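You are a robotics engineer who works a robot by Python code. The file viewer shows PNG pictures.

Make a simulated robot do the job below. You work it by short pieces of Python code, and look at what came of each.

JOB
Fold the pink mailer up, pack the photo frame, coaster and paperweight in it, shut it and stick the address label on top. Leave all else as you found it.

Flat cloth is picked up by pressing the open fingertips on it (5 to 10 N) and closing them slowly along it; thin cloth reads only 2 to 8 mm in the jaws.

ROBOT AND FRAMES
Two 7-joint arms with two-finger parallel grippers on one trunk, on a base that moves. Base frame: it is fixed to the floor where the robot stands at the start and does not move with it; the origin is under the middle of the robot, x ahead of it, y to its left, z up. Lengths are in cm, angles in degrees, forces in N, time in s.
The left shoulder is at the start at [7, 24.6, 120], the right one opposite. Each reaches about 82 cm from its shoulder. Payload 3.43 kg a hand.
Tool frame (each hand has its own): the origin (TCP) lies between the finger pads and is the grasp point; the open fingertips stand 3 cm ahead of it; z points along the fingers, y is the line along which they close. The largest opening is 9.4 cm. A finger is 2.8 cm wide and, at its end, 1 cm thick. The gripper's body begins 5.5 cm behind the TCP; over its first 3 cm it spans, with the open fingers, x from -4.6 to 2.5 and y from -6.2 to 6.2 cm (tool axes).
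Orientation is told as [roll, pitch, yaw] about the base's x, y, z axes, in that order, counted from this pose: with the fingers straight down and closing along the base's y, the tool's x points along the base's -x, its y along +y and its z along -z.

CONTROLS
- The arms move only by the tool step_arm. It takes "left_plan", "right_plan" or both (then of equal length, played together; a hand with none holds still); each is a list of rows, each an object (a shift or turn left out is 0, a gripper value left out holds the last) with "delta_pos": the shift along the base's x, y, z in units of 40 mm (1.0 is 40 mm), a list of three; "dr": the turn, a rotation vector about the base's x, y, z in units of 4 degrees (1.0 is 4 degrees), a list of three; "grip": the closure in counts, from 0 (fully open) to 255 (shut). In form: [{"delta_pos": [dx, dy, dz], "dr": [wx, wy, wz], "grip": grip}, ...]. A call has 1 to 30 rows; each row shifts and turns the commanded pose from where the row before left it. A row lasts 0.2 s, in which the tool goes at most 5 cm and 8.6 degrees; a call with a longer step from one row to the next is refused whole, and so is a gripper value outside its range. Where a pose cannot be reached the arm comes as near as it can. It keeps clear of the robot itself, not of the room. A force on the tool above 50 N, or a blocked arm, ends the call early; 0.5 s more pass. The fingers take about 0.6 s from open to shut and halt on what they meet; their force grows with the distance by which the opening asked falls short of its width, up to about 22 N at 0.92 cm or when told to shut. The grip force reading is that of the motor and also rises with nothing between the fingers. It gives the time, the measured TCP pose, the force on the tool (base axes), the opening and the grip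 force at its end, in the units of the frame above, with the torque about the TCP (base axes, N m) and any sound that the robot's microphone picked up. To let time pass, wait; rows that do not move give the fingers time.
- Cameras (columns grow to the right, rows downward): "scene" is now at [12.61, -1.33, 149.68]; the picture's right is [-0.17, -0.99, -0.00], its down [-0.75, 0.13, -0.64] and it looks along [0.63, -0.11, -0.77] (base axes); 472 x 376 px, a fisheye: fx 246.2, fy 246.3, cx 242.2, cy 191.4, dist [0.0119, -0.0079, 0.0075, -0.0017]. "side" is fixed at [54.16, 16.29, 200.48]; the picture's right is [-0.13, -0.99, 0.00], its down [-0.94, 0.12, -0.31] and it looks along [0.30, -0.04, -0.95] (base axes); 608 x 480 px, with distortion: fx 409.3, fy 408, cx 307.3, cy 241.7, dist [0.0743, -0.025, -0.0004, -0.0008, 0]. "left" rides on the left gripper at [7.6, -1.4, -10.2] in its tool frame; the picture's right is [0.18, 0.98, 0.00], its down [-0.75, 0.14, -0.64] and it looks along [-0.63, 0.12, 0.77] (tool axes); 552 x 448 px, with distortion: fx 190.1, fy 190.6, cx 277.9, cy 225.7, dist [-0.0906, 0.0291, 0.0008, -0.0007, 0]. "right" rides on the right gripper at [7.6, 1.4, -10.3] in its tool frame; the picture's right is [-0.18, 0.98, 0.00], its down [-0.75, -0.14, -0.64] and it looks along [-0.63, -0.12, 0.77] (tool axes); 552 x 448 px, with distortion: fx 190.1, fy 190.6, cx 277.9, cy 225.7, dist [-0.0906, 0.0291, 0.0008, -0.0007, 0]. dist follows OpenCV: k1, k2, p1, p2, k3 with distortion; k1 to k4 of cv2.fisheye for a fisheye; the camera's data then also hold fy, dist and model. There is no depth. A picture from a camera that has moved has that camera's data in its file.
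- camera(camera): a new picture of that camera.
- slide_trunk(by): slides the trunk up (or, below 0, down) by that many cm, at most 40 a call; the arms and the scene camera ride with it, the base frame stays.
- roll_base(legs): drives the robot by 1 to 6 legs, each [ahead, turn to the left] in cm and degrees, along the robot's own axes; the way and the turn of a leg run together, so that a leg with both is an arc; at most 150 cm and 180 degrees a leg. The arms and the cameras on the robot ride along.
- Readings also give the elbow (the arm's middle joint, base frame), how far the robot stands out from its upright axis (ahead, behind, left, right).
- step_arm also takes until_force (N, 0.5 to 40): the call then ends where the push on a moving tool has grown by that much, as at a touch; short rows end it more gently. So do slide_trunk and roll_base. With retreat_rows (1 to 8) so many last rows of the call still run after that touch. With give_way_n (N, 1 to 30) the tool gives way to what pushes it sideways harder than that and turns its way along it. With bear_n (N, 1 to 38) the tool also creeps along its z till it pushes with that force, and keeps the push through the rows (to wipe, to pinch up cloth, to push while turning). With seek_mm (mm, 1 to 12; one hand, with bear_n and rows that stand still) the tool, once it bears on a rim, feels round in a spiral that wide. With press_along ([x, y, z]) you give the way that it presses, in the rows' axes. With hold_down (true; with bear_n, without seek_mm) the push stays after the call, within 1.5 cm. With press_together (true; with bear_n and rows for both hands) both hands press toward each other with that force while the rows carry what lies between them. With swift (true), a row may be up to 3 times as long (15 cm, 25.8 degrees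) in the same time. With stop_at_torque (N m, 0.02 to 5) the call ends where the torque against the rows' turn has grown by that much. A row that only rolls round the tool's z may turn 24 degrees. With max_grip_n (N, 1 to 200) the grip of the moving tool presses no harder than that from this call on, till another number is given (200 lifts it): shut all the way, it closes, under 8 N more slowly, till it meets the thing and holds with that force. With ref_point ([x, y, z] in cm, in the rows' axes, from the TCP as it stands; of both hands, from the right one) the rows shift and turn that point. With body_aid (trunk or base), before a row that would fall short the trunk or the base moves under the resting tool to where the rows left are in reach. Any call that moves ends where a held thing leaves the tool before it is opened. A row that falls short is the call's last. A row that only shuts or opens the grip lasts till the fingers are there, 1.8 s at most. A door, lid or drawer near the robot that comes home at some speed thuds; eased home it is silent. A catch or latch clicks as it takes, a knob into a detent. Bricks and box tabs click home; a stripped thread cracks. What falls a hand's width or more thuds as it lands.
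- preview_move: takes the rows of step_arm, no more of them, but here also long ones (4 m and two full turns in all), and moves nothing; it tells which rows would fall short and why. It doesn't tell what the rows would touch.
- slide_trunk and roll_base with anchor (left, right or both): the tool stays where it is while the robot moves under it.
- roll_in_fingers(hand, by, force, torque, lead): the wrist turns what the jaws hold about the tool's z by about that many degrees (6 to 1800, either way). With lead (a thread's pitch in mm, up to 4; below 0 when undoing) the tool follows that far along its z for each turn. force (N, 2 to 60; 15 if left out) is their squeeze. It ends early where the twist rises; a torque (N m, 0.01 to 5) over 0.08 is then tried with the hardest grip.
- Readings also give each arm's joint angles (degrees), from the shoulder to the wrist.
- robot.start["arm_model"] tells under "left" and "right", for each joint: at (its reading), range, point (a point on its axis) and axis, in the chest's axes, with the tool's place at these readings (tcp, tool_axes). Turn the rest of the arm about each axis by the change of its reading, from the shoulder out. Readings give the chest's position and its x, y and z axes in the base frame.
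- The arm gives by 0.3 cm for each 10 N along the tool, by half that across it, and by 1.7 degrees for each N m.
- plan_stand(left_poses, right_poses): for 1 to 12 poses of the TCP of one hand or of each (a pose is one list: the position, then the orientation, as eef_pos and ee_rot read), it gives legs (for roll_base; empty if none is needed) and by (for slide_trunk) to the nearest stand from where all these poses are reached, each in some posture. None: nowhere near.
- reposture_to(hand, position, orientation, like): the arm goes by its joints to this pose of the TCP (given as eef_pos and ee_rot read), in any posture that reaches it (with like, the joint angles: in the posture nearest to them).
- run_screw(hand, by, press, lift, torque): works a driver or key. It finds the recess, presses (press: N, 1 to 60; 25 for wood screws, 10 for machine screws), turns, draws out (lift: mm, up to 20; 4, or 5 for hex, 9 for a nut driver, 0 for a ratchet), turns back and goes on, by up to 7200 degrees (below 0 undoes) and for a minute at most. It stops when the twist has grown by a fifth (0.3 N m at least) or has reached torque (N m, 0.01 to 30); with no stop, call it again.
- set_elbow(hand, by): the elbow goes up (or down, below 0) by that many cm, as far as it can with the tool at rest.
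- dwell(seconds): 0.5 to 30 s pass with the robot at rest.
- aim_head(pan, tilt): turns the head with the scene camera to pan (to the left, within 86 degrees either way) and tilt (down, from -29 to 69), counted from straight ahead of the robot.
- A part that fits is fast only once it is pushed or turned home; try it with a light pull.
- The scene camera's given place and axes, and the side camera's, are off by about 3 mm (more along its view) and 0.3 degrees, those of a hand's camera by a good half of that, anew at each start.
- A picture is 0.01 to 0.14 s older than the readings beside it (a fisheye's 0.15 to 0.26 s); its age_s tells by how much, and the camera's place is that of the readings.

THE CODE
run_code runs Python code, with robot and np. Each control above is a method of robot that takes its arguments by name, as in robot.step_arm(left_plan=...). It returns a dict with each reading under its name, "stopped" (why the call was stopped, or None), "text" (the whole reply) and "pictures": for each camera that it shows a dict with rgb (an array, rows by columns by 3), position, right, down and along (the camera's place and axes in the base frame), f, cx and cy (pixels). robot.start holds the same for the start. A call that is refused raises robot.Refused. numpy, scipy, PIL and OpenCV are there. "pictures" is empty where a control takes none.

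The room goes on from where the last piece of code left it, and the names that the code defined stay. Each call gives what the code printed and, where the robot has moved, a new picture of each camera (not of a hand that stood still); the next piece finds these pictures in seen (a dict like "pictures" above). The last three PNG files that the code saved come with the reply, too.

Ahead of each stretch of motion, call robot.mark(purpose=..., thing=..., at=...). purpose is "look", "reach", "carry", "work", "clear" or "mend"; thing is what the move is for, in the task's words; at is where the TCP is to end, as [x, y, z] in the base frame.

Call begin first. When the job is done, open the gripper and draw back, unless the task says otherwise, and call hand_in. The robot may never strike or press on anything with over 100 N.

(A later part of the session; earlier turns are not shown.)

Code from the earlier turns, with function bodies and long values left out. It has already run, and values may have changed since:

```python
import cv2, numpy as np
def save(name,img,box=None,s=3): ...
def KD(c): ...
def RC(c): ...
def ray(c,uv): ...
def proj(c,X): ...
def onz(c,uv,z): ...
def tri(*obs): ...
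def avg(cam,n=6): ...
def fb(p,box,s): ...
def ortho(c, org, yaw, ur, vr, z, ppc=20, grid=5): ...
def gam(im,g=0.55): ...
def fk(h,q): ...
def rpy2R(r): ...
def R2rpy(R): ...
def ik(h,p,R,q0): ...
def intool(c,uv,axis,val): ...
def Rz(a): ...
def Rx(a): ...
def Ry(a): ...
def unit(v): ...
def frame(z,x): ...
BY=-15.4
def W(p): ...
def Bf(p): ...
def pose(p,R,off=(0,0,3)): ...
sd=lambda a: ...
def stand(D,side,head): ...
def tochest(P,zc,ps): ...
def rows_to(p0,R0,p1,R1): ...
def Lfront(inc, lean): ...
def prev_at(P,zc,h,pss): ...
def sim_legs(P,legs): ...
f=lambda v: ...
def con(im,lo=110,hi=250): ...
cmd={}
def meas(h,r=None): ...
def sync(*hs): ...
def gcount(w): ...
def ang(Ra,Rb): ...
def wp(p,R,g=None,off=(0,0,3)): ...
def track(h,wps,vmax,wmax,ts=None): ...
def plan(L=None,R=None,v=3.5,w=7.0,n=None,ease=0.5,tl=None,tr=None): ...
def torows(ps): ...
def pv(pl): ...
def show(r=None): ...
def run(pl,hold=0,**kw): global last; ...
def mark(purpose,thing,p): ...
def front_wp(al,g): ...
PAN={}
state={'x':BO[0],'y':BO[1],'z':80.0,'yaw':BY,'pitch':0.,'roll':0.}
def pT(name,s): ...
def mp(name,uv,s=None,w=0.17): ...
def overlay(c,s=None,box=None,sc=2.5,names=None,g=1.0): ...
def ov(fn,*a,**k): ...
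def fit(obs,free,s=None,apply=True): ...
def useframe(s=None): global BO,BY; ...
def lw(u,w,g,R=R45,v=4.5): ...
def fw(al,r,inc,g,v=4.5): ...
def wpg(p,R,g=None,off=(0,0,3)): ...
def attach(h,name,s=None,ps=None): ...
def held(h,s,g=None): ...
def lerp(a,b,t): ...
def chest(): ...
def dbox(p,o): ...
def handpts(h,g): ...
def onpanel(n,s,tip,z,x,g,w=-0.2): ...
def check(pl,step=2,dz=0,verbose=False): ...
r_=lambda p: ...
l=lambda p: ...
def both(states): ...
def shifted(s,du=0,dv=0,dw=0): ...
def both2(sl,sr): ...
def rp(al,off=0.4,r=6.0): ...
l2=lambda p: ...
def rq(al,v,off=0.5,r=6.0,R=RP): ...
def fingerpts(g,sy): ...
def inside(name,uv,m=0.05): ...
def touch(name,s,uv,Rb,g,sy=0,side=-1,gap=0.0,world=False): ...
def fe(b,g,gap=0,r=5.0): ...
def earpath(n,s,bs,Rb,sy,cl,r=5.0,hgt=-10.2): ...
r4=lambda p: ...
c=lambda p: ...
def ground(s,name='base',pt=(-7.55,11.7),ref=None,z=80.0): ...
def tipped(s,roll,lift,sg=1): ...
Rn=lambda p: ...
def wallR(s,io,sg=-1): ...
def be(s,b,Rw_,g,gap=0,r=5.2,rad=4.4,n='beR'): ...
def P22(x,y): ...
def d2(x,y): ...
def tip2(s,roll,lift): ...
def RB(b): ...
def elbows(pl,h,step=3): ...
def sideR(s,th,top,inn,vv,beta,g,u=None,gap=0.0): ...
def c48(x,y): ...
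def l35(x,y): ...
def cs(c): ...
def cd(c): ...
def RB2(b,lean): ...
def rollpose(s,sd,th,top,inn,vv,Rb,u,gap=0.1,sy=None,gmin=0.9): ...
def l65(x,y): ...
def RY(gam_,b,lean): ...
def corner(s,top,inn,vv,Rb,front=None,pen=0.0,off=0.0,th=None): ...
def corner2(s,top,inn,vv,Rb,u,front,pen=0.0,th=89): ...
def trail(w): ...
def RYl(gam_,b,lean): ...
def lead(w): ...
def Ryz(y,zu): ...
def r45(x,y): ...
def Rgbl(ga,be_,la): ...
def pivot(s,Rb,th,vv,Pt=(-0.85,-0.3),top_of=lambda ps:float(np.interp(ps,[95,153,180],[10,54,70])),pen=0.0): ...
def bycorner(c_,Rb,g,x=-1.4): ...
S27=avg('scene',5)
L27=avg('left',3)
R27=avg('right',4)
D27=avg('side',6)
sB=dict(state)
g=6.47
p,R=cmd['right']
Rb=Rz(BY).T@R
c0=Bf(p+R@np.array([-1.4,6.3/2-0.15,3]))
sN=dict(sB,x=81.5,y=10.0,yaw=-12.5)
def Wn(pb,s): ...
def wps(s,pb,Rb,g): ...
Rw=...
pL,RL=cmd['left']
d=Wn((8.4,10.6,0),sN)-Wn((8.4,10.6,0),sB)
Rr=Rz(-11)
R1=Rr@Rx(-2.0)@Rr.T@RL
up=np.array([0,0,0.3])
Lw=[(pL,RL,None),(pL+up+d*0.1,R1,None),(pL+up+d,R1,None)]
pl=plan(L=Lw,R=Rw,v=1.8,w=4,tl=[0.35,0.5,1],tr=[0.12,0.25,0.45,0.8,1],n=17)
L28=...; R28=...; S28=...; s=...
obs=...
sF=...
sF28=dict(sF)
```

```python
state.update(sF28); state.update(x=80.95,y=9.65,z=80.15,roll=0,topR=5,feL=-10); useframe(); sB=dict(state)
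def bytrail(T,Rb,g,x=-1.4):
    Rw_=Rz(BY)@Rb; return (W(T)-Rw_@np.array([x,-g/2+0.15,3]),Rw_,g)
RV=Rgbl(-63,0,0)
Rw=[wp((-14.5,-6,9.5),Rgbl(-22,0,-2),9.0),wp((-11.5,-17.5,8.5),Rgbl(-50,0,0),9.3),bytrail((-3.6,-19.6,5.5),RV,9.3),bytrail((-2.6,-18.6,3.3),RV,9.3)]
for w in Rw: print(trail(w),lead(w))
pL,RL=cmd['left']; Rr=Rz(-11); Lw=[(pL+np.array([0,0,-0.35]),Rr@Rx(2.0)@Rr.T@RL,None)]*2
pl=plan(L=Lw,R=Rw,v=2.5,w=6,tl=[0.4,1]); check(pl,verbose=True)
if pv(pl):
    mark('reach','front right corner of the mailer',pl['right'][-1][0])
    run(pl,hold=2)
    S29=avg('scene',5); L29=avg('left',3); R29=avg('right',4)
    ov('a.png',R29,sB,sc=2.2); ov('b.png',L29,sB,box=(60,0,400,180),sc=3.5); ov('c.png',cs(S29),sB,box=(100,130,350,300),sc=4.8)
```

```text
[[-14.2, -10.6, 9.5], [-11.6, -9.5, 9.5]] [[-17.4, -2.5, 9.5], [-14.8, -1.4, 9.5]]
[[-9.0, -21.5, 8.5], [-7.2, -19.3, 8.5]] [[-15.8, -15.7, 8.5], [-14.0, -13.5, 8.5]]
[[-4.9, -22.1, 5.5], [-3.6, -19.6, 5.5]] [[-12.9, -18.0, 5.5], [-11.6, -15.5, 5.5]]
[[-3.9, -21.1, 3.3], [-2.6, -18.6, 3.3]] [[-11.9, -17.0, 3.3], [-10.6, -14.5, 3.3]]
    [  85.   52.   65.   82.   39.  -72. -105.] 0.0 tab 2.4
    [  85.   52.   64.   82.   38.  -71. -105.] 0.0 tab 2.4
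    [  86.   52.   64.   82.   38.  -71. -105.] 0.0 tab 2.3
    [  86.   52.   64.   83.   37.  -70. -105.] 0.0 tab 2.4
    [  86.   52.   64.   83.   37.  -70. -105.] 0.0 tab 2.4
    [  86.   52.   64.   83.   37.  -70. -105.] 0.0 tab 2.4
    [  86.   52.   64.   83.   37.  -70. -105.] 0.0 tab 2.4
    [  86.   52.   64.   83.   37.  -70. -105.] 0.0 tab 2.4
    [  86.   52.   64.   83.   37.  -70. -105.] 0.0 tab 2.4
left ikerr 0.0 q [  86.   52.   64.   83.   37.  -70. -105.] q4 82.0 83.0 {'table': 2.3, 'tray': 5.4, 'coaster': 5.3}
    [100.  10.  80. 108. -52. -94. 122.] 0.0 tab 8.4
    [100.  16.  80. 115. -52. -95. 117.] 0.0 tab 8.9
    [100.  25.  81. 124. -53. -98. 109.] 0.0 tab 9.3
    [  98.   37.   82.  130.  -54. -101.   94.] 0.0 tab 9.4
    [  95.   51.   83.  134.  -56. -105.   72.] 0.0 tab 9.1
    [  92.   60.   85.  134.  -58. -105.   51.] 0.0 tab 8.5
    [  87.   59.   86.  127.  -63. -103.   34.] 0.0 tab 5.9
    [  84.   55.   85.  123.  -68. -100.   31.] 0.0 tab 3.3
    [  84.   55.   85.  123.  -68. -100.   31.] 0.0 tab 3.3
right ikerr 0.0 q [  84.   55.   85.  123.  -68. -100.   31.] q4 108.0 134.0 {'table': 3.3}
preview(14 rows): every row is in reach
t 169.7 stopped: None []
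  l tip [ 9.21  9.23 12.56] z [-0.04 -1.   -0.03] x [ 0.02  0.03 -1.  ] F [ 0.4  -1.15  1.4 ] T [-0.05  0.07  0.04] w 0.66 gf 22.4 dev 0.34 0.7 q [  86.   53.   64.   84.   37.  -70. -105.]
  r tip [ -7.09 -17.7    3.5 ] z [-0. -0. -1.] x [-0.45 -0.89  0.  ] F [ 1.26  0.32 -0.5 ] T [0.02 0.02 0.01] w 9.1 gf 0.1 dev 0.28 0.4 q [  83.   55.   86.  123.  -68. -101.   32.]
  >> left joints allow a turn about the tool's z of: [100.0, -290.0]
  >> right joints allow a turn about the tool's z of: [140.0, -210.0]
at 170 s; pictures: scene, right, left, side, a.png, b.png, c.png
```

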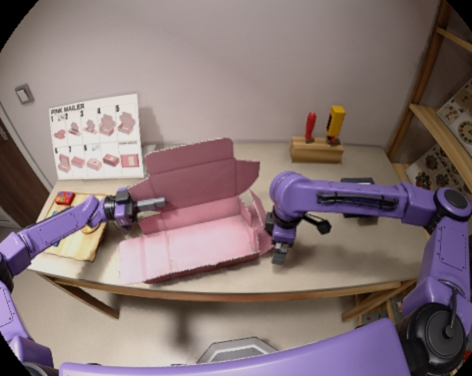

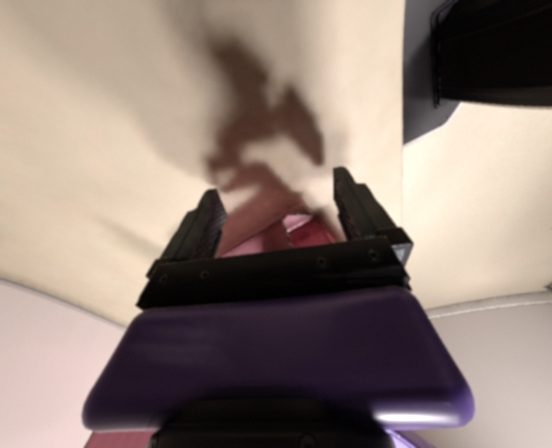

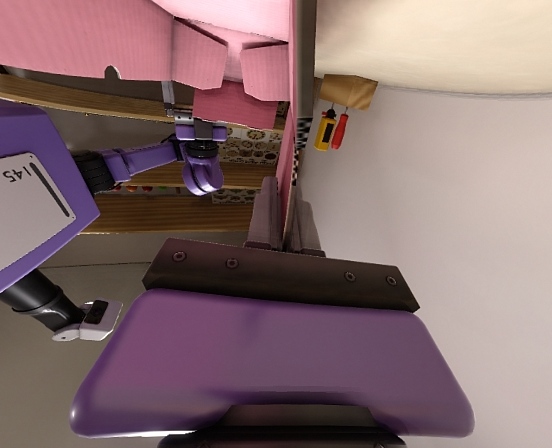

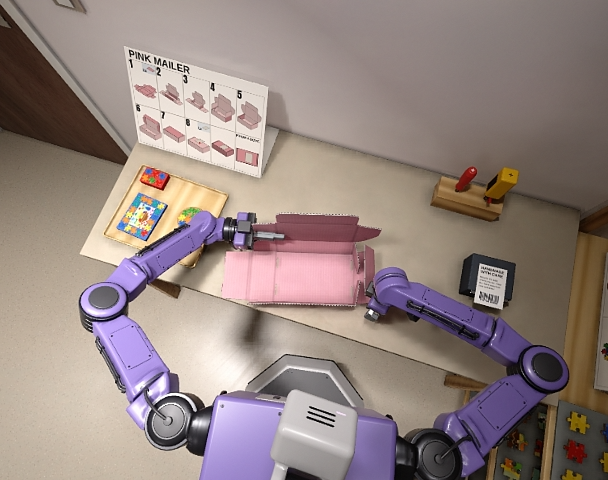

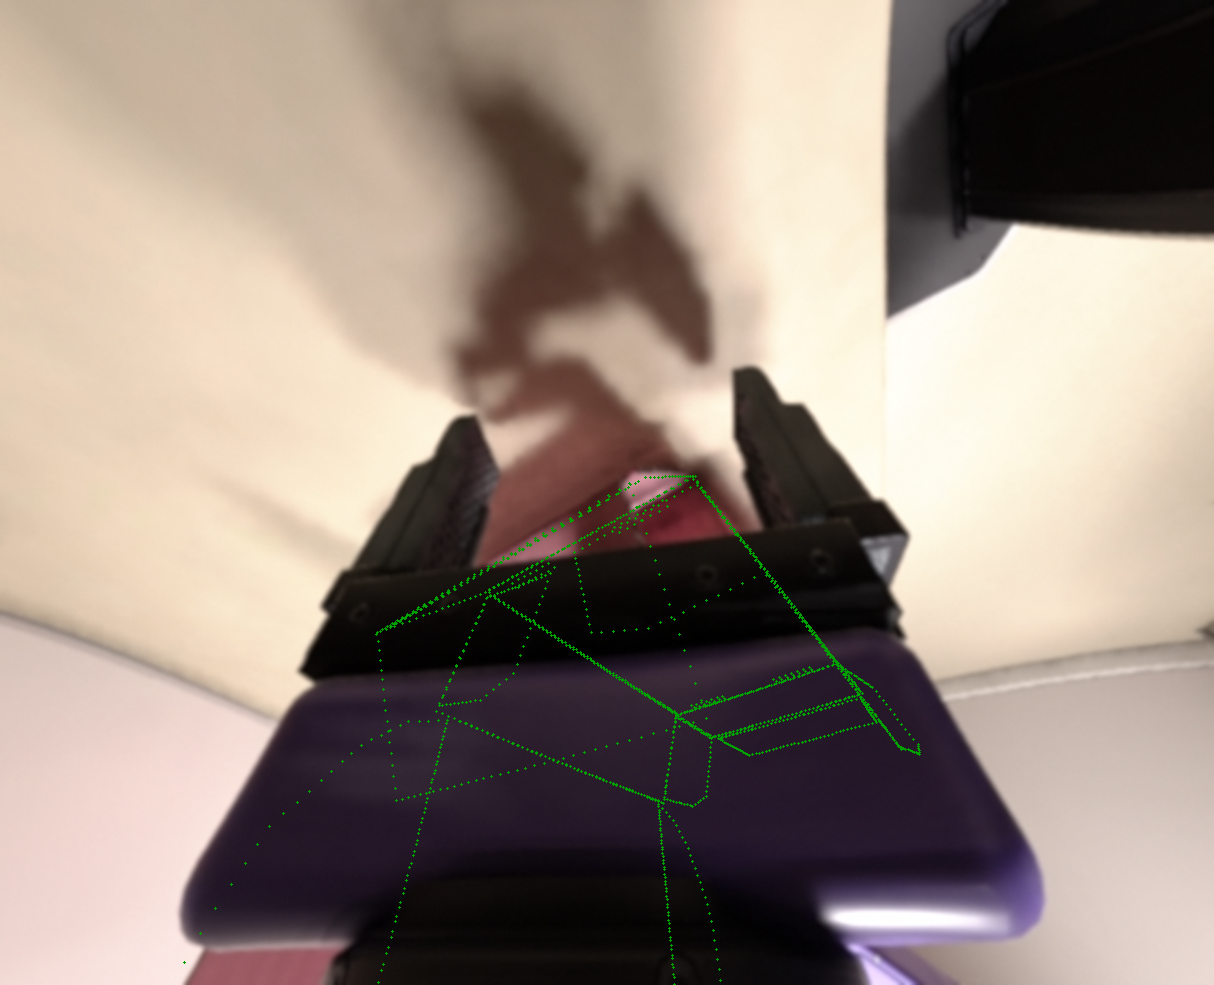

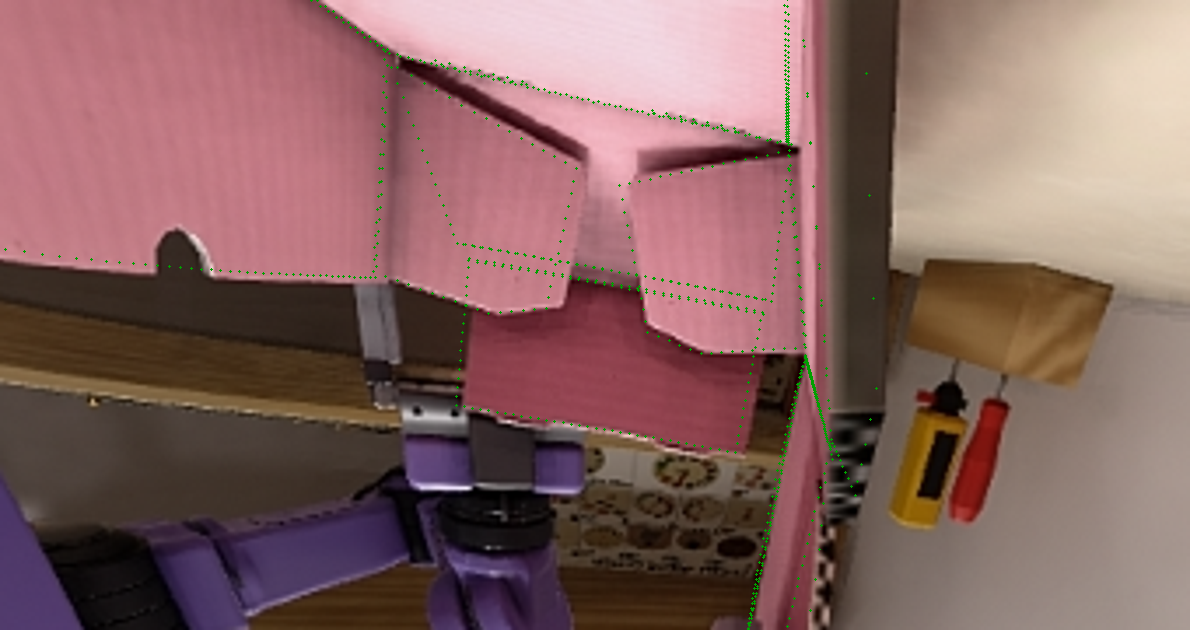

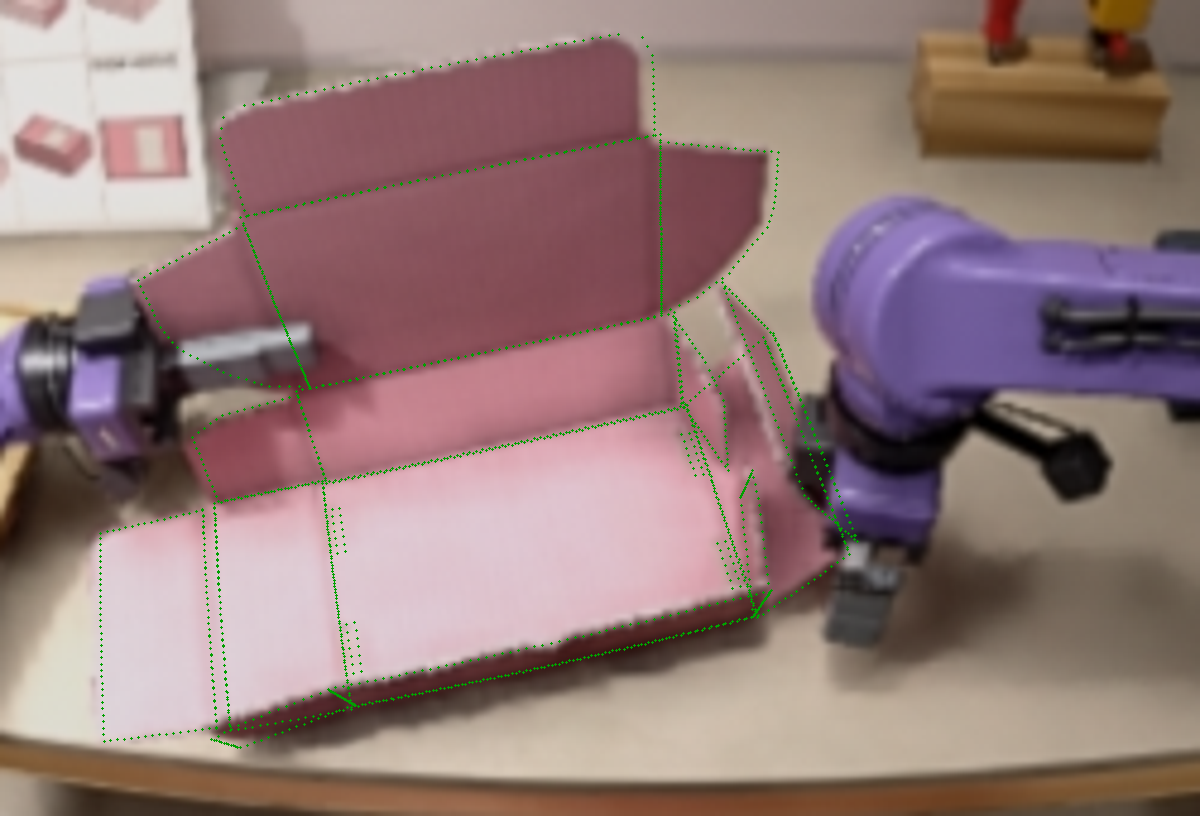

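```python
state['feL']=0; sB['feL']=0
Rw=[bytrail((-2.6,-17.2,3.3),RV,9.2),bytrail((-2.6,-15.65,4.4),RV,9.2),bytrail((-2.6,-13.8,5.0),RV,9.2),bytrail((-2.6,-12.15,5.1),RV,8.8),bytrail((-2.2,-11.9,5.1),RV,5.9),bytrail((-0.5,-11.85,5.1),RV,5.85)]
for w in Rw: print(trail(w),lead(w))
pl=plan(R=Rw,v=0.8,w=4,tr=[0.1,0.25,0.42,0.58,0.8,1],n=22)
mark('work','fold the right, front and back walls of the mailer upright',pl['right'][-1][0])
run(pl,hold=2)
s=shifted(dict(sB,front=90,back=89,lid=3,outR=89,feR=89,beR=89),du=2.05)
S30=avg('scene',5); L30=avg('left',3); R30=avg('right',4)
ov('a.png',R30,s,sc=2.2,g=0.7); ov('b.png',L30,s,box=(60,0,400,180),sc=3.5); ov('c.png',cs(S30),s,box=(100,130,350,300),sc=4.8)
```

```text
[[-3.9, -19.7, 3.3], [-2.6, -17.2, 3.3]] [[-11.8, -15.7, 3.3], [-10.5, -13.2, 3.3]]
[[-3.9, -18.1, 4.4], [-2.6, -15.7, 4.4]] [[-11.8, -14.1, 4.4], [-10.5, -11.6, 4.4]]
[[-3.9, -16.3, 5.0], [-2.6, -13.8, 5.0]] [[-11.8, -12.3, 5.0], [-10.5, -9.8, 5.0]]
[[-3.9, -14.6, 5.1], [-2.6, -12.2, 5.1]] [[-11.4, -10.8, 5.1], [-10.2, -8.3, 5.1]]
[[-3.5, -14.4, 5.1], [-2.2, -11.9, 5.1]] [[-8.5, -11.9, 5.1], [-7.2, -9.4, 5.1]]
[[-1.8, -14.3, 5.1], [-0.5, -11.9, 5.1]] [[-6.7, -11.8, 5.1], [-5.4, -9.3, 5.1]]
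t 174.5 stopped: None []
  l tip [ 9.29  9.41 12.52] z [-0.03 -1.   -0.03] x [ 0.03  0.03 -1.  ] F [2.77 4.54 3.9 ] T [-0.52 -0.17  0.02] w 0.66 gf 22.1 dev 0.47 0.8 q [  87.   53.   64.   84.   37.  -70. -105.]
  r tip [ -3.41 -11.83   5.34] z [ 0.   -0.01 -1.  ] x [-0.45 -0.89  0.01] F [-4.54 -4.24  0.8 ] T [-0.06  0.05  0.  ] w 5.92 gf 1.6 dev 0.31 0.5 q [  86.   41.   86.  113.  -63. -104.   37.]
  >> right joints allow a turn about the tool's z of: [210.0, -220.0]
at 175 s; pictures: scene, right, left, side, a.png, b.png, c.png
```

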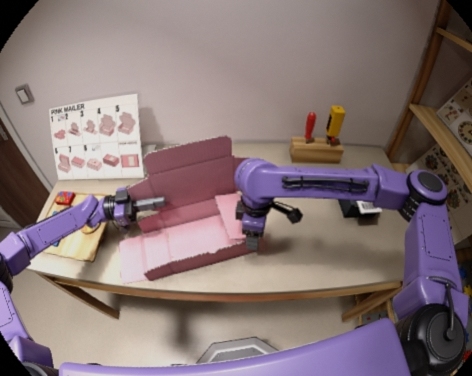

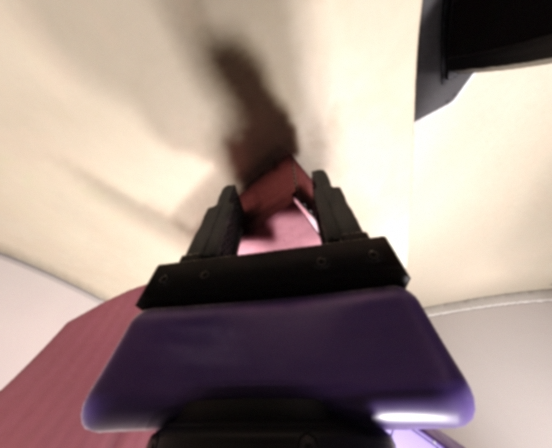

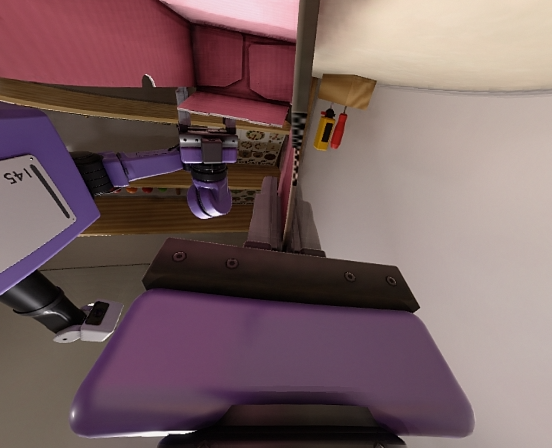

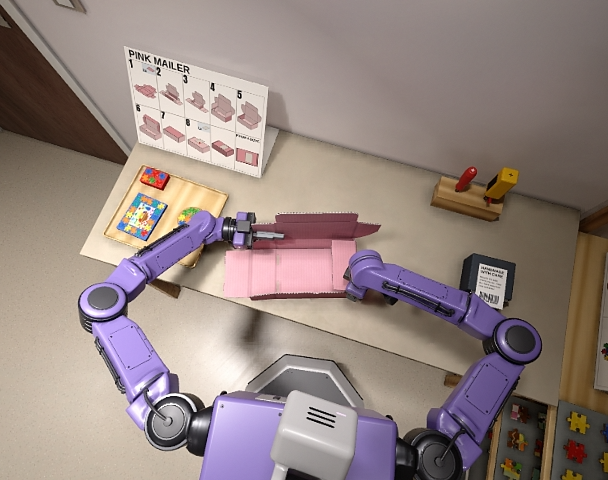

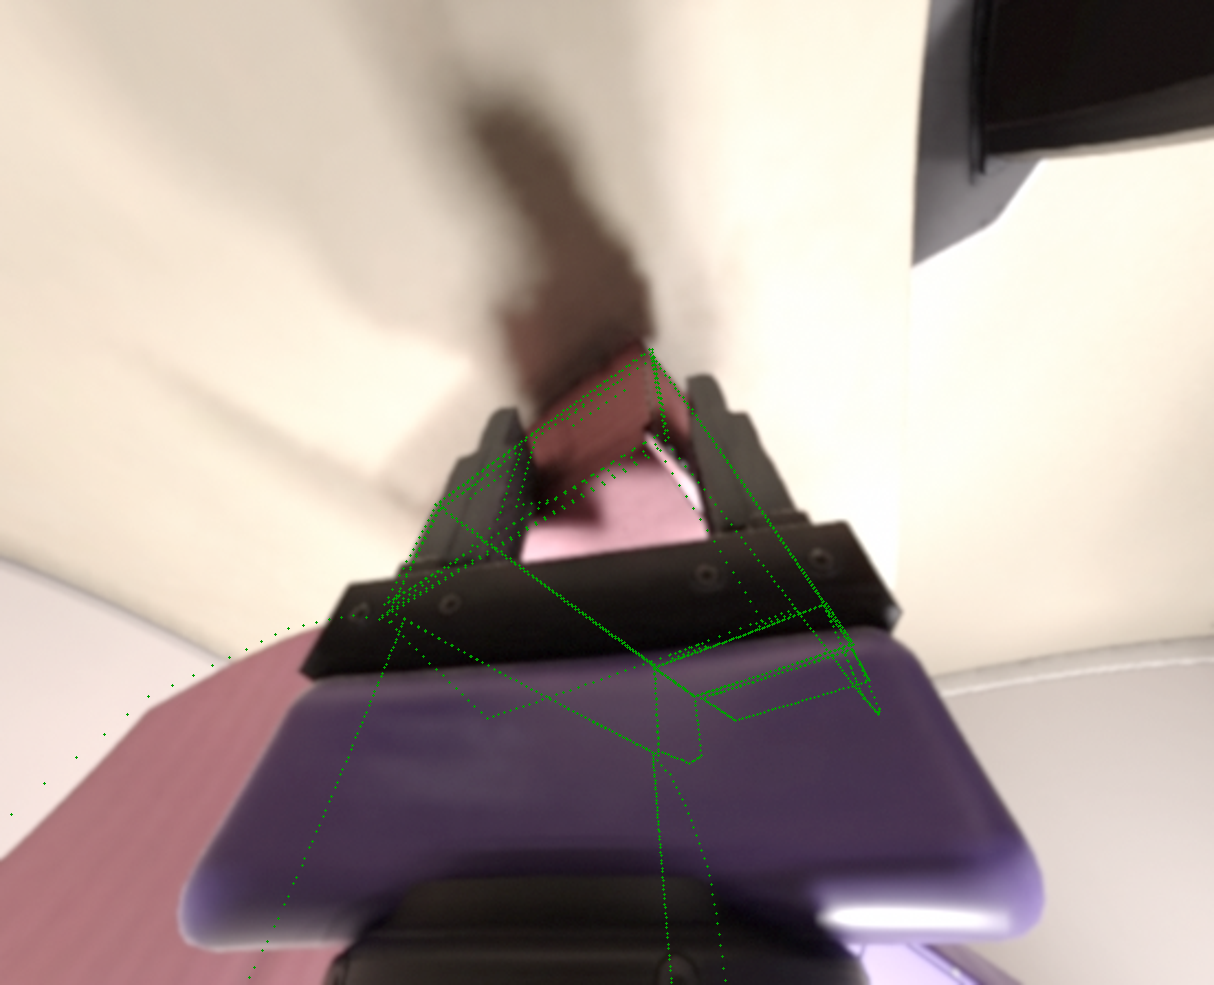

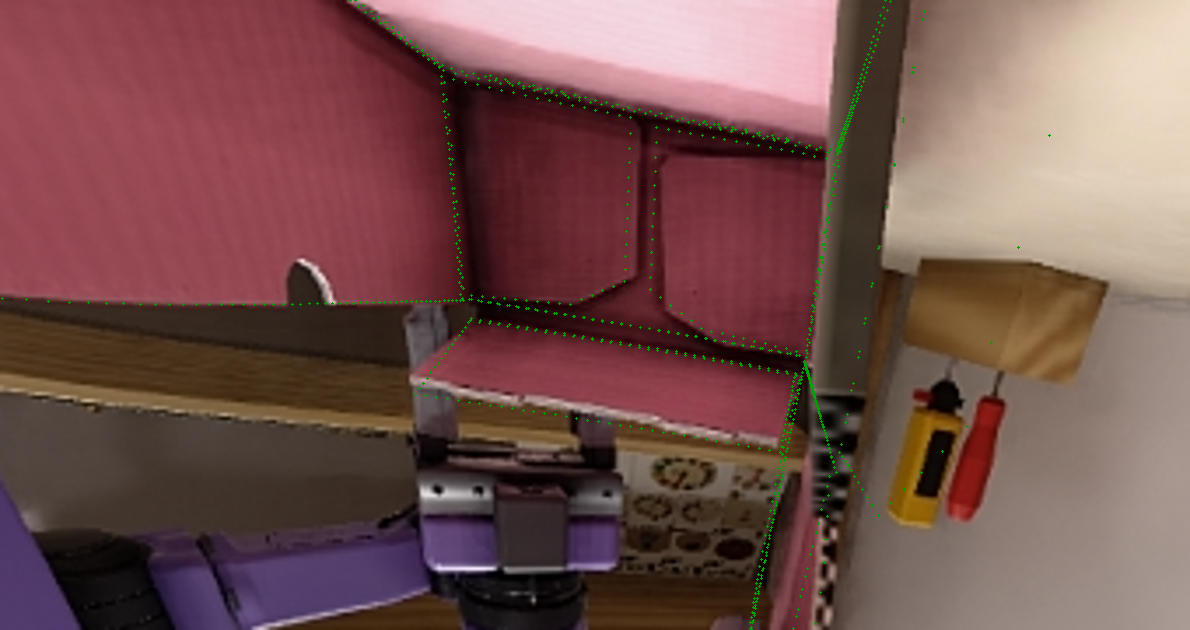

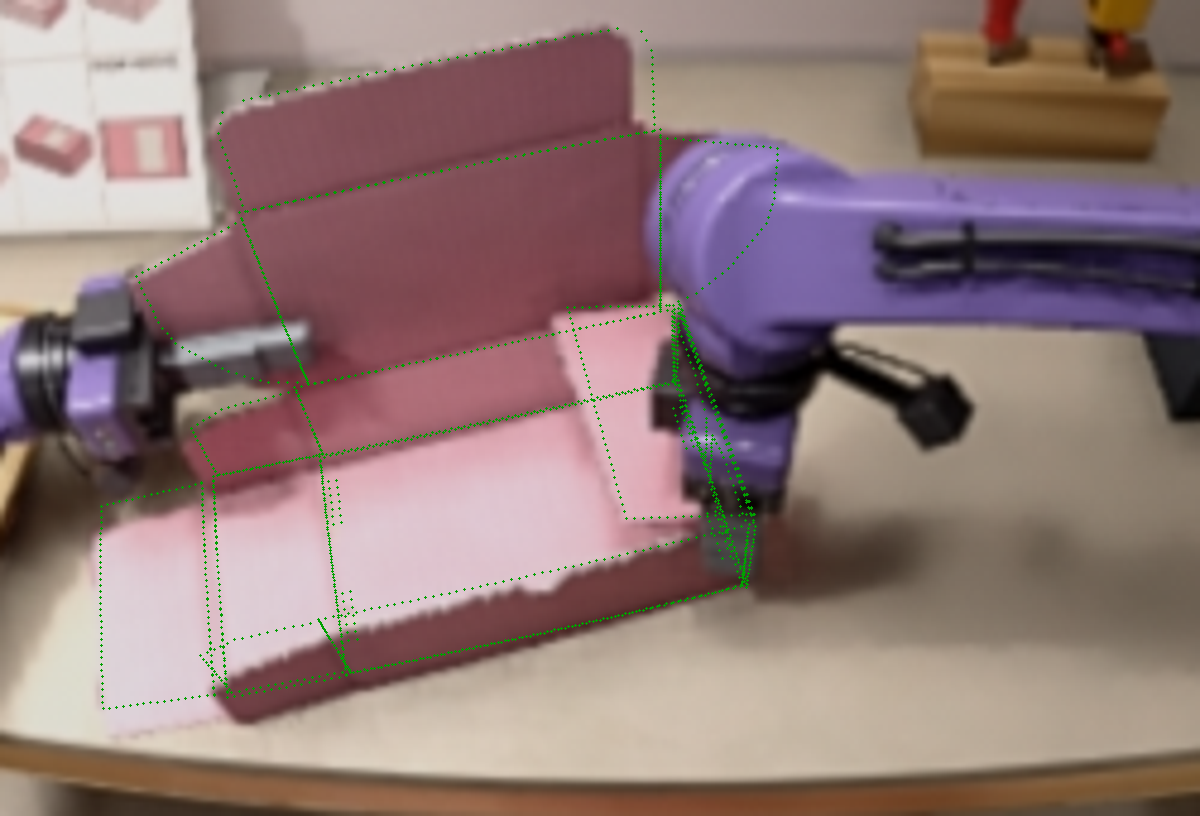

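```python
obs=[(L30,'feR',(-7.85,-18.5),l35(639,122)),(L30,'feR',(-13.1,-18.5),l35(637,276)),(L30,'front',(-14.75,-11.45),l35(472,301)),(L30,'beR',(7.85,-18.5),l35(661,155)),(L30,'beR',(13.1,-18.5),l35(664,310)),(L30,'inR',(-7.05,-26.7),l35(412,378)),(L30,'inR',(7.05,-26.7),l35(777,443)),(L30,'front',(-14.75,0),l35(311,304)),(L30,'base',(-7.55,-11.6),l35(455,78)),(L30,'beL',(13.1,18.5),l35(840,396)),(L30,'inR',(-7.3,-19.65),l35(478,320)),
(R30,'outR',(-7.65,-11.7),P22(641,339)),(R30,'inR',(-7.3,-19.65),P22(646,437)),
(cs(S30),'inL',(7.05,26.7),c48(93,540)),(cs(S30),'inL',(-7.05,26.7),c48(108,740)),(cs(S30),'inR',(7.05,-26.7),c48(552,317)),(cs(S30),'inR',(-7.05,-26.7),c48(620,524)),(cs(S30),'base',(7.55,11.6),c48(322,468)),(cs(S30),'lid',(29.75,10.6),c48(236,212)),(cs(S30),'lid',(29.75,-10.6),c48(643,121)),(cs(S30),'front',(-14.75,0),c48(542,585))]
sF=fit(obs,['x','y','z','roll','yaw','front','back','lid','outR','inR'],dict(s,yaw=-7,back=83,lid=9),apply=False)
ov('b.png',L30,sF,box=(60,0,400,180),sc=3.5); ov('c.png',cs(S30),sF,box=(100,130,350,300),sc=4.8)
state.update(sF); state.update(z=80.15,roll=0); useframe(); sB=dict(state); show()
p,R=meas('right'); g=5.92; print(trail((p,R,g)),lead((p,R,g))); print('cmd',trail((*cmd['right'],5.85)))
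```

```text
{'x': np.float64(82.5), 'y': np.float64(9.17), 'z': np.float64(80.16), 'roll': np.float64(-0.06), 'yaw': np.float64(-6.92), 'front': np.float64(90.84), 'back': np.float64(82.92), 'lid': np.float64(8.18), 'outR': np.float64(90.14), 'inR': np.float64(70.32)} res [1.9 2.1 0.7 0.1 1.  0.4 0.7 0.8 0.7 0.2 0.2 0.8 2.4 2.4 1.4 1.8 2.6 0.5 0.4 1.7 1.9]
t 174.5 stopped: None []
  l tip [ 8.16  9.23 12.52] z [-0.08 -1.   -0.03] x [ 0.03  0.03 -1.  ] F [2.99 4.39 3.9 ] T [-0.53 -0.14  0.02] w 0.66 gf 22.1 dev 0.47 0.8 q [  87.   53.   64.   84.   37.  -70. -105.]
  r tip [ -5.6  -11.35   5.34] z [ 0.   -0.01 -1.  ] x [-0.5  -0.87  0.01] F [-4.75 -4.    0.8 ] T [-0.06  0.05  0.  ] w 5.92 gf 1.6 dev 0.31 0.5 q [  86.   41.   86.  113.  -63. -104.   37.]
  >> right joints allow a turn about the tool's z of: [210.0, -220.0]
[[-3.9, -14.0, 5.4], [-2.5, -11.5, 5.4]] [[-8.7, -11.2, 5.3], [-7.3, -8.7, 5.3]]
cmd [[-4.1, -13.9, 5.1], [-2.7, -11.5, 5.1]]
at 175 s; pictures: b.png, c.png
```

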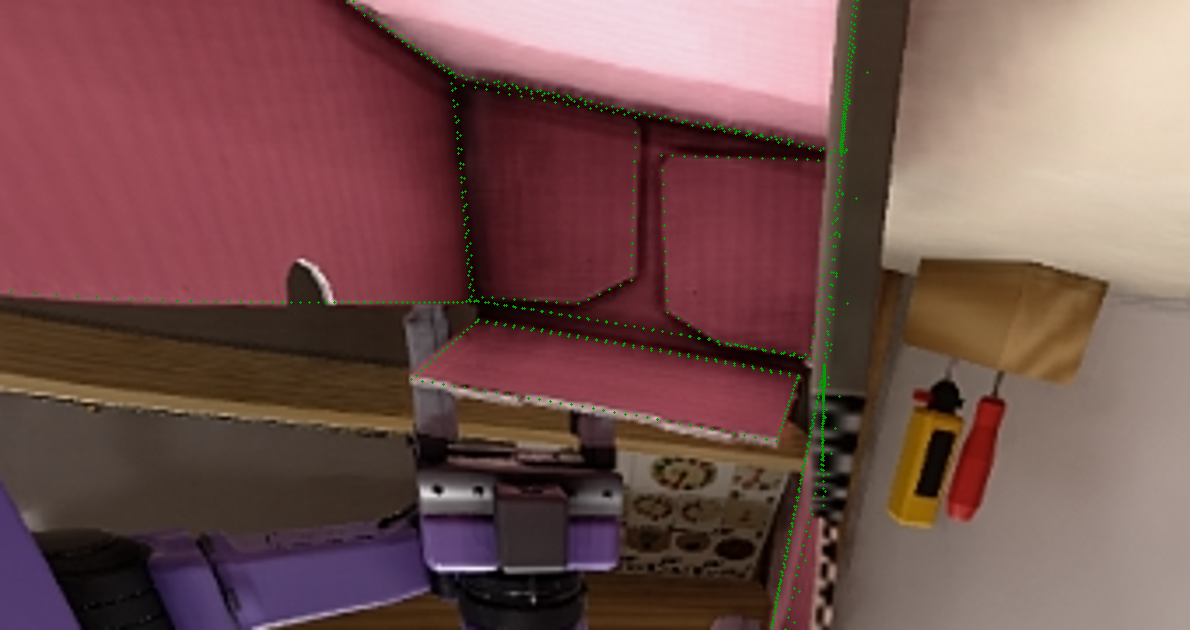

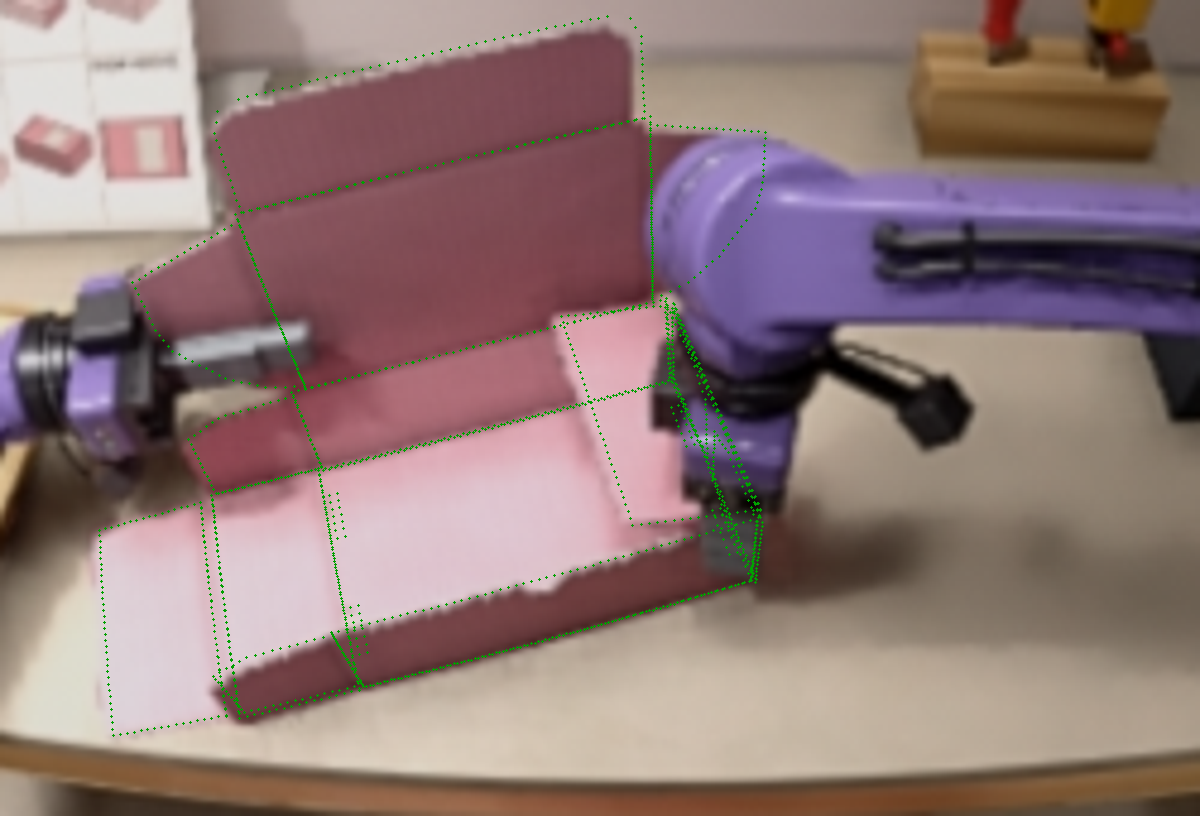

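```python
attach('left','lid',sB,cmd['left'])
s1=shifted(dict(sB,back=90.5,lid=1.5),dv=-0.45,dw=-0.12); s2=shifted(dict(sB,back=90,lid=7.5),dv=-0.45,dw=-0.15)
Lw=[held('left',s1),held('left',s2)]
for w in Lw: print(Bf(w[0])-Bf(cmd['left'][0]))
pl=plan(L=Lw,v=0.4,w=2,tl=[0.55,1],n=7)
mark('work','stand the back wall of the mailer upright',pl['left'][-1][0])
run(pl,hold=2)
s=dict(sB,back=88,lid=8)
S31=avg('scene',5); L31=avg('left',3)
ov('b.png',L31,s,box=(60,0,400,180),sc=3.5); ov('c.png',cs(S31),s,box=(100,130,350,300),sc=4.8)
```

```text
[-1.04 -0.45 -0.07]
[-1.45 -0.45 -0.13]
t 176.4 stopped: None []
  l tip [ 6.73  8.86 12.54] z [-0.08 -1.   -0.04] x [ 0.14  0.03 -0.99] F [ 2.69 10.2   7.6 ] T [-0.03 -0.17  0.11] w 0.69 gf 22.1 dev 0.63 0.6 q [  86.   55.   64.   88.   35.  -67. -113.]
  r tip [ -5.68 -11.42   5.29] z [ 0.01 -0.01 -1.  ] x [-0.5  -0.87  0.01] F [-4.46 -8.1  -0.4 ] T [-0.15  0.11 -0.21] w 5.98 gf 2.4 dev 0.22 0.7 q [  86.   41.   86.  113.  -63. -104.   37.]
  >> left joints allow a turn about the tool's z of: [100.0, -300.0]
at 176 s; pictures: scene, left, side, b.png, c.png
```

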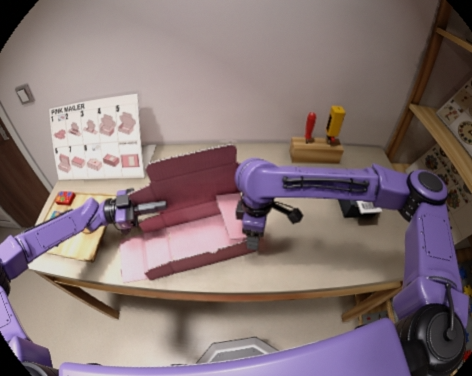

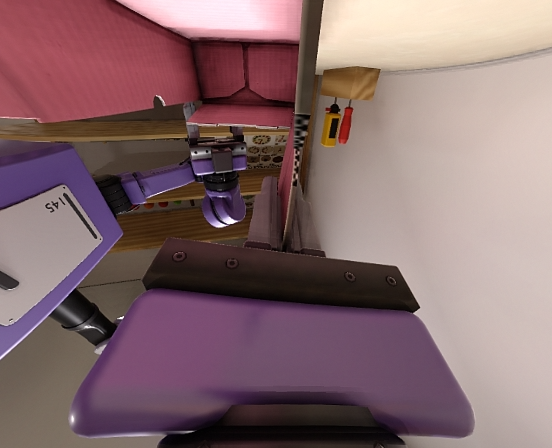

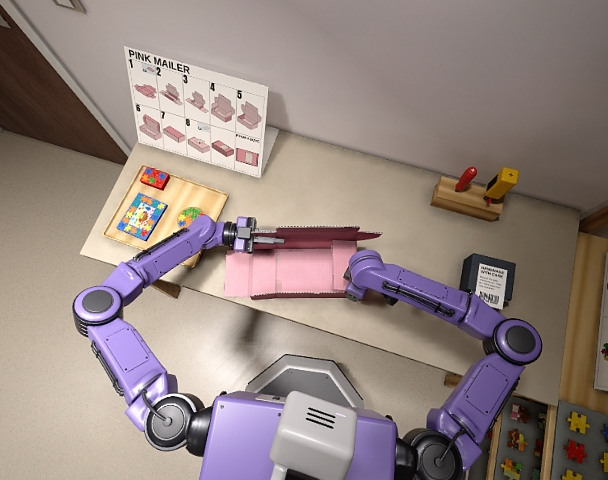

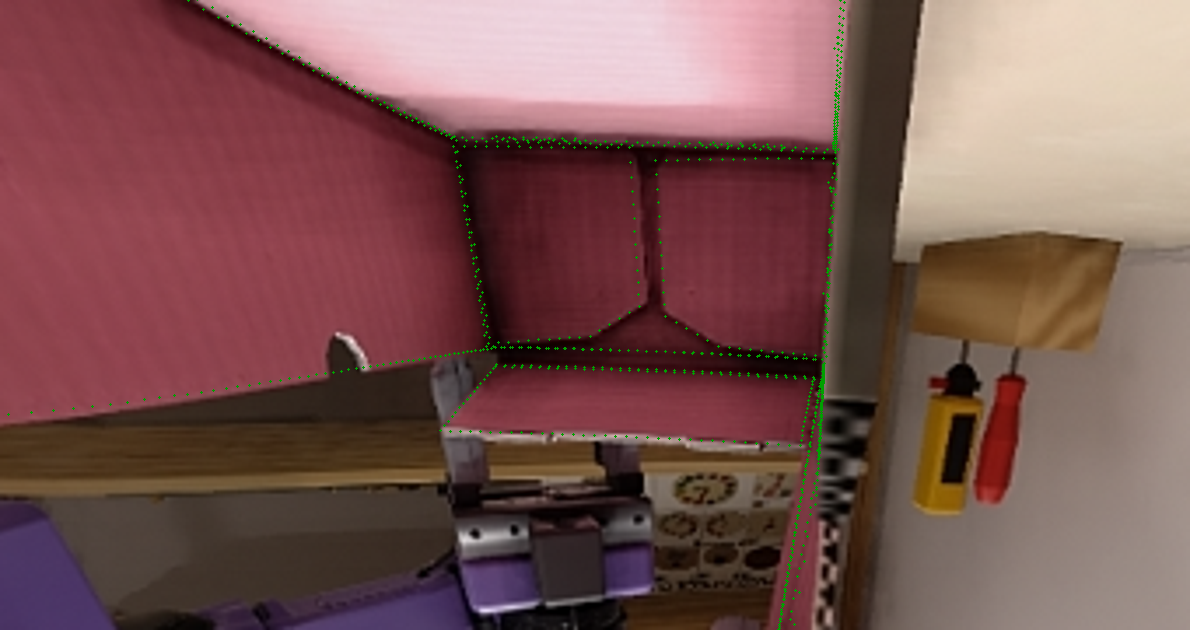

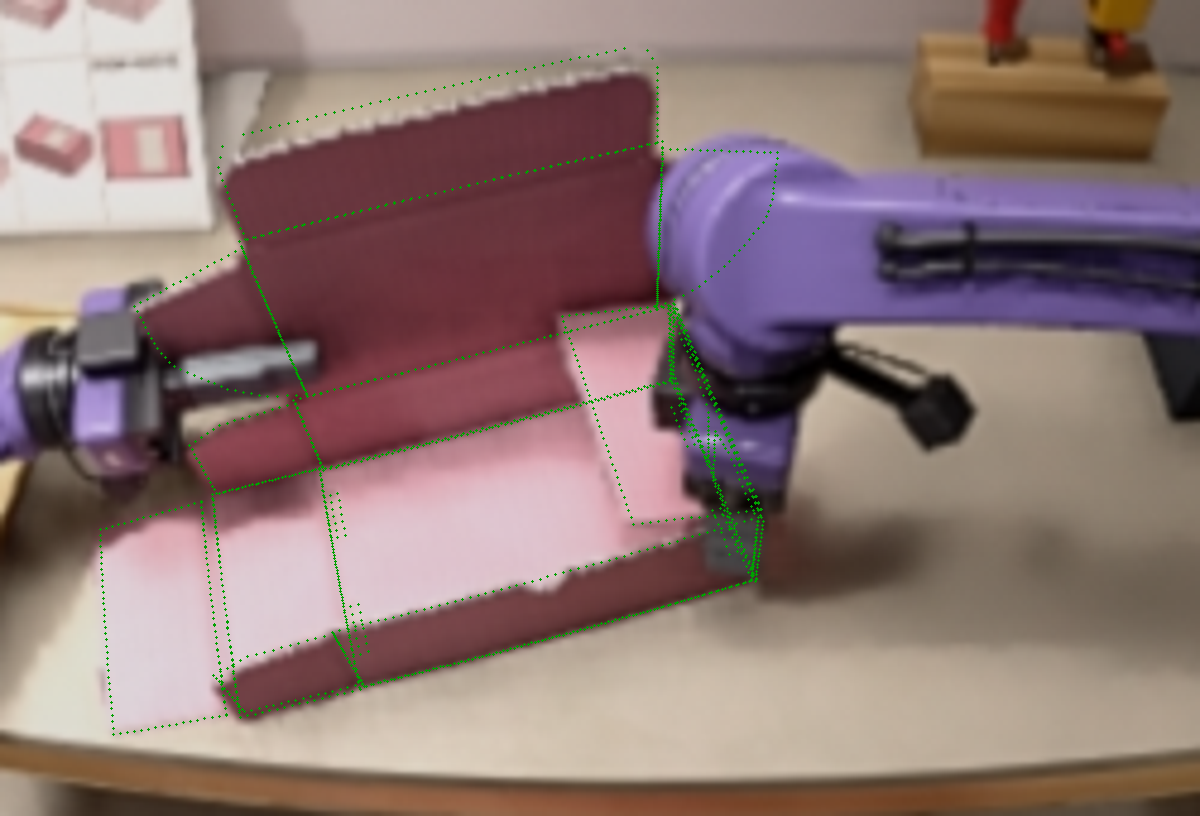

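```python
state.update(back=88.5,lid=9); state.update(shifted(state,dv=-0.1)); useframe(); sB=dict(state)
def pdist(X,name,s):
    """distance of points to a panel polygon (unsigned) and signed height"""
    R,t=pT(name,s); Q=(X-t)@R; poly=np.array(PAN[name][3],np.float32)
    d=np.array([max(0,-cv2.pointPolygonTest(poly,(float(q[0]),float(q[1])),True)) for q in Q]); return np.hypot(d,Q[:,2]-0.09),Q[:,2]-0.09,d
def clear(w,s,h='right',names=('lid','tuck','dustR')):
    p,R,g=w; H=handpts(h,g); X=np.r_[H[:,:3]@R.T+p,[p-19*R[:,2]]]; r=np.r_[H[:,3],5.5]; out=9
    for n in names:
        D,z,d=pdist(X,n,s); D=np.where((z<0)&(d<0.01),-D,D); out=min(out,(D-r).min())
    return out
def leadclear(w,s):
    p,R,g=w; X=fingerpts(g,1)@R.T+p; D,z,d=pdist(X,'inR',s); D=np.where((z>0)&(d<0.01),-D,D); D2=pdist(X,'front',s)[0]; return D.min(),D2.min()
Tu,Tw=-2.65,5.15
tabB=[(-60,4,2,7.2,-11.5),(-55,18,14,8.7,-11.55),(-48,31,22,9.0,-11.6),(-36,40,22,8.9,-11.6),(-22,43,16,8.2,-11.65),(-7,44,10,7.2,-11.7)]
Bw=[bytrail((Tu,v,Tw),Rgbl(ga,be_,la),g) for ga,be_,la,g,v in tabB]
pl=plan(R=Bw,v=1.5,w=4)
for w in pl['right'][::2]: print('lid %.1f'%clear(w,sB),'lead in/front %.1f %.1f'%leadclear(w,sB),trail(w),lead(w))
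check(pl); pv(pl)
```

```text
lid 5.5 lead in/front 0.3 0.0 [[-4.1, -13.8, 5.1], [-2.7, -11.4, 5.1]] [[-8.9, -11.1, 5.1], [-7.5, -8.6, 5.1]]
lid 5.2 lead in/front 1.3 1.1 [[-4.1, -13.9, 5.0], [-2.7, -11.5, 5.2]] [[-10.0, -10.4, 5.6], [-8.6, -8.0, 5.7]]
lid 5.5 lead in/front 1.6 1.4 [[-4.2, -13.8, 4.9], [-2.7, -11.5, 5.2]] [[-10.5, -9.9, 6.0], [-8.9, -7.6, 6.3]]
lid 5.9 lead in/front 1.8 1.7 [[-4.3, -13.7, 4.7], [-2.7, -11.5, 5.2]] [[-10.8, -9.4, 6.7], [-9.1, -7.2, 7.2]]
lid 5.8 lead in/front 1.7 1.7 [[-4.5, -13.6, 4.4], [-2.7, -11.6, 5.2]] [[-10.9, -8.8, 7.5], [-9.0, -6.9, 8.2]]
lid 5.6 lead in/front 1.3 2.0 [[-4.7, -13.4, 4.3], [-2.7, -11.6, 5.2]] [[-10.5, -8.4, 8.3], [-8.5, -6.7, 9.2]]
lid 5.4 lead in/front 0.7 2.5 [[-5.0, -13.0, 4.3], [-2.7, -11.6, 5.2]] [[-9.9, -7.9, 9.1], [-7.7, -6.5, 10.0]]
lid 5.3 lead in/front 1.0 2.8 [[-5.1, -12.6, 4.3], [-2.7, -11.6, 5.2]] [[-9.1, -7.3, 9.8], [-6.6, -6.3, 10.6]]
lid 5.4 lead in/front 0.8 2.6 [[-5.3, -12.3, 4.5], [-2.7, -11.6, 5.1]] [[-8.0, -6.9, 10.0], [-5.3, -6.2, 10.6]]
lid 5.6 lead in/front 0.4 2.5 [[-5.4, -12.0, 4.7], [-2.6, -11.7, 5.2]] [[-7.0, -6.8, 9.9], [-4.3, -6.4, 10.4]]
lid 5.8 lead in/front 0.2 2.5 [[-5.4, -11.8, 4.8], [-2.6, -11.7, 5.2]] [[-6.3, -6.8, 9.7], [-3.5, -6.7, 10.1]]
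right ikerr 0.0 q [ 71.  62.  96. 114. -53. -60.  44.] q4 110.0 114.0 {'table': 3.6}
preview(21 rows): every row is in reach
at 176 s; pictures: scene, side
```

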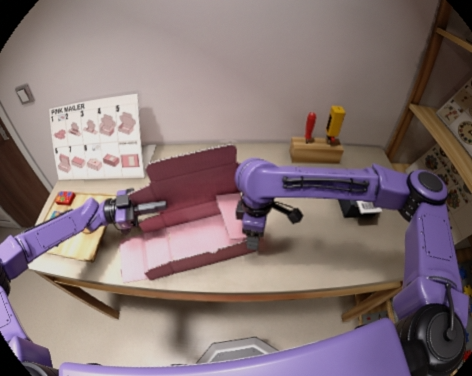

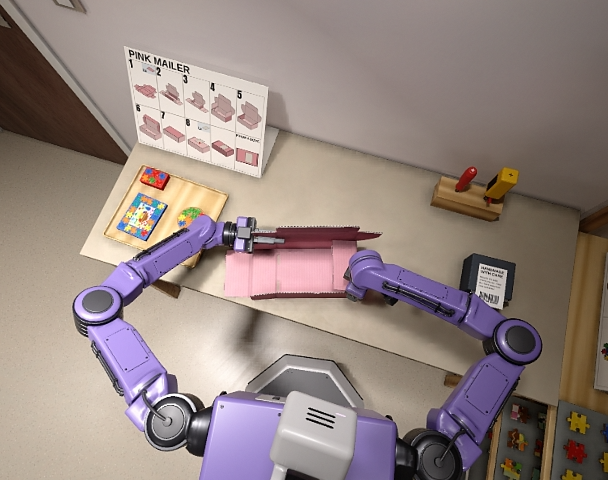

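```python
tabB=[(-61,4,1,7.2,-11.5),(-57,20,11,8.7,-11.55),(-50,34,17,9.0,-11.6),(-37,43,17,8.9,-11.6),(-22,45,11,8.2,-11.65),(-7,44,6,7.3,-11.7),(-3,30,3,6.1,-11.75)]
Bw=[bytrail((Tu,v,Tw),Rgbl(ga,be_,la),g) for ga,be_,la,g,v in tabB]
pl=plan(R=Bw,v=1.5,w=4)
print([round(leadclear(w,sB)[0],1) for w in pl['right']],min(clear(w,sB) for w in pl['right'])); print(lead(Bw[-1])); check(pl)
mark('work','roll the right inner wall over',pl['right'][-1][0])
run(pl,hold=2)
s=dict(sB,front=86,inR=84)
S32=avg('scene',5); L32=avg('left',3); R32=avg('right',4)
ov('a.png',R32,s,sc=2.2,g=0.8); ov('b.png',L32,s,box=(60,0,400,180),sc=3.5); ov('c.png',cs(S32),s,box=(100,130,350,300),sc=4.8)
```

```text
[np.float64(0.3), np.float64(0.9), np.float64(1.3), np.float64(1.4), np.float64(1.5), np.float64(1.6), np.float64(1.7), np.float64(1.9), np.float64(1.7), np.float64(1.6), np.float64(1.3), np.float64(1.2), np.float64(1.1), np.float64(1.3), np.float64(1.4), np.float64(1.2), np.float64(1.1), np.float64(0.9), np.float64(0.6), np.float64(0.4), np.float64(0.0), np.float64(-0.4), np.float64(-0.8), np.float64(-1.2), np.float64(-1.5)] 3.91456139836723
[[-5.7, -6.8, 7.9], [-2.9, -6.7, 8.0]]
right ikerr 0.0 q [ 80.  54.  90. 112. -58. -72.  62.] q4 104.0 113.0 {'table': 3.8}
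t 181.7 stopped: None []
  l tip [ 6.68  8.67 12.53] z [-0.09 -1.   -0.04] x [ 0.14  0.03 -0.99] F [0.76 1.2  8.7 ] T [ 0.14 -0.05  0.05] w 0.67 gf 21.9 dev 0.41 0.4 q [  86.   54.   64.   88.   35.  -66. -113.]
  r tip [-4.1  -9.28  6.79] z [ 0.03  0.5  -0.87] x [-1.   -0.03 -0.05] F [-0.09 -1.72  0.8 ] T [0.03 0.03 0.05] w 6.09 gf 0.4 dev 0.27 0.4 q [ 80.  54.  91. 113. -59. -73.  64.]
  >> right joints allow a turn about the tool's z of: [200.0, -250.0]
at 182 s; pictures: scene, right, left, side, a.png, b.png, c.png
```

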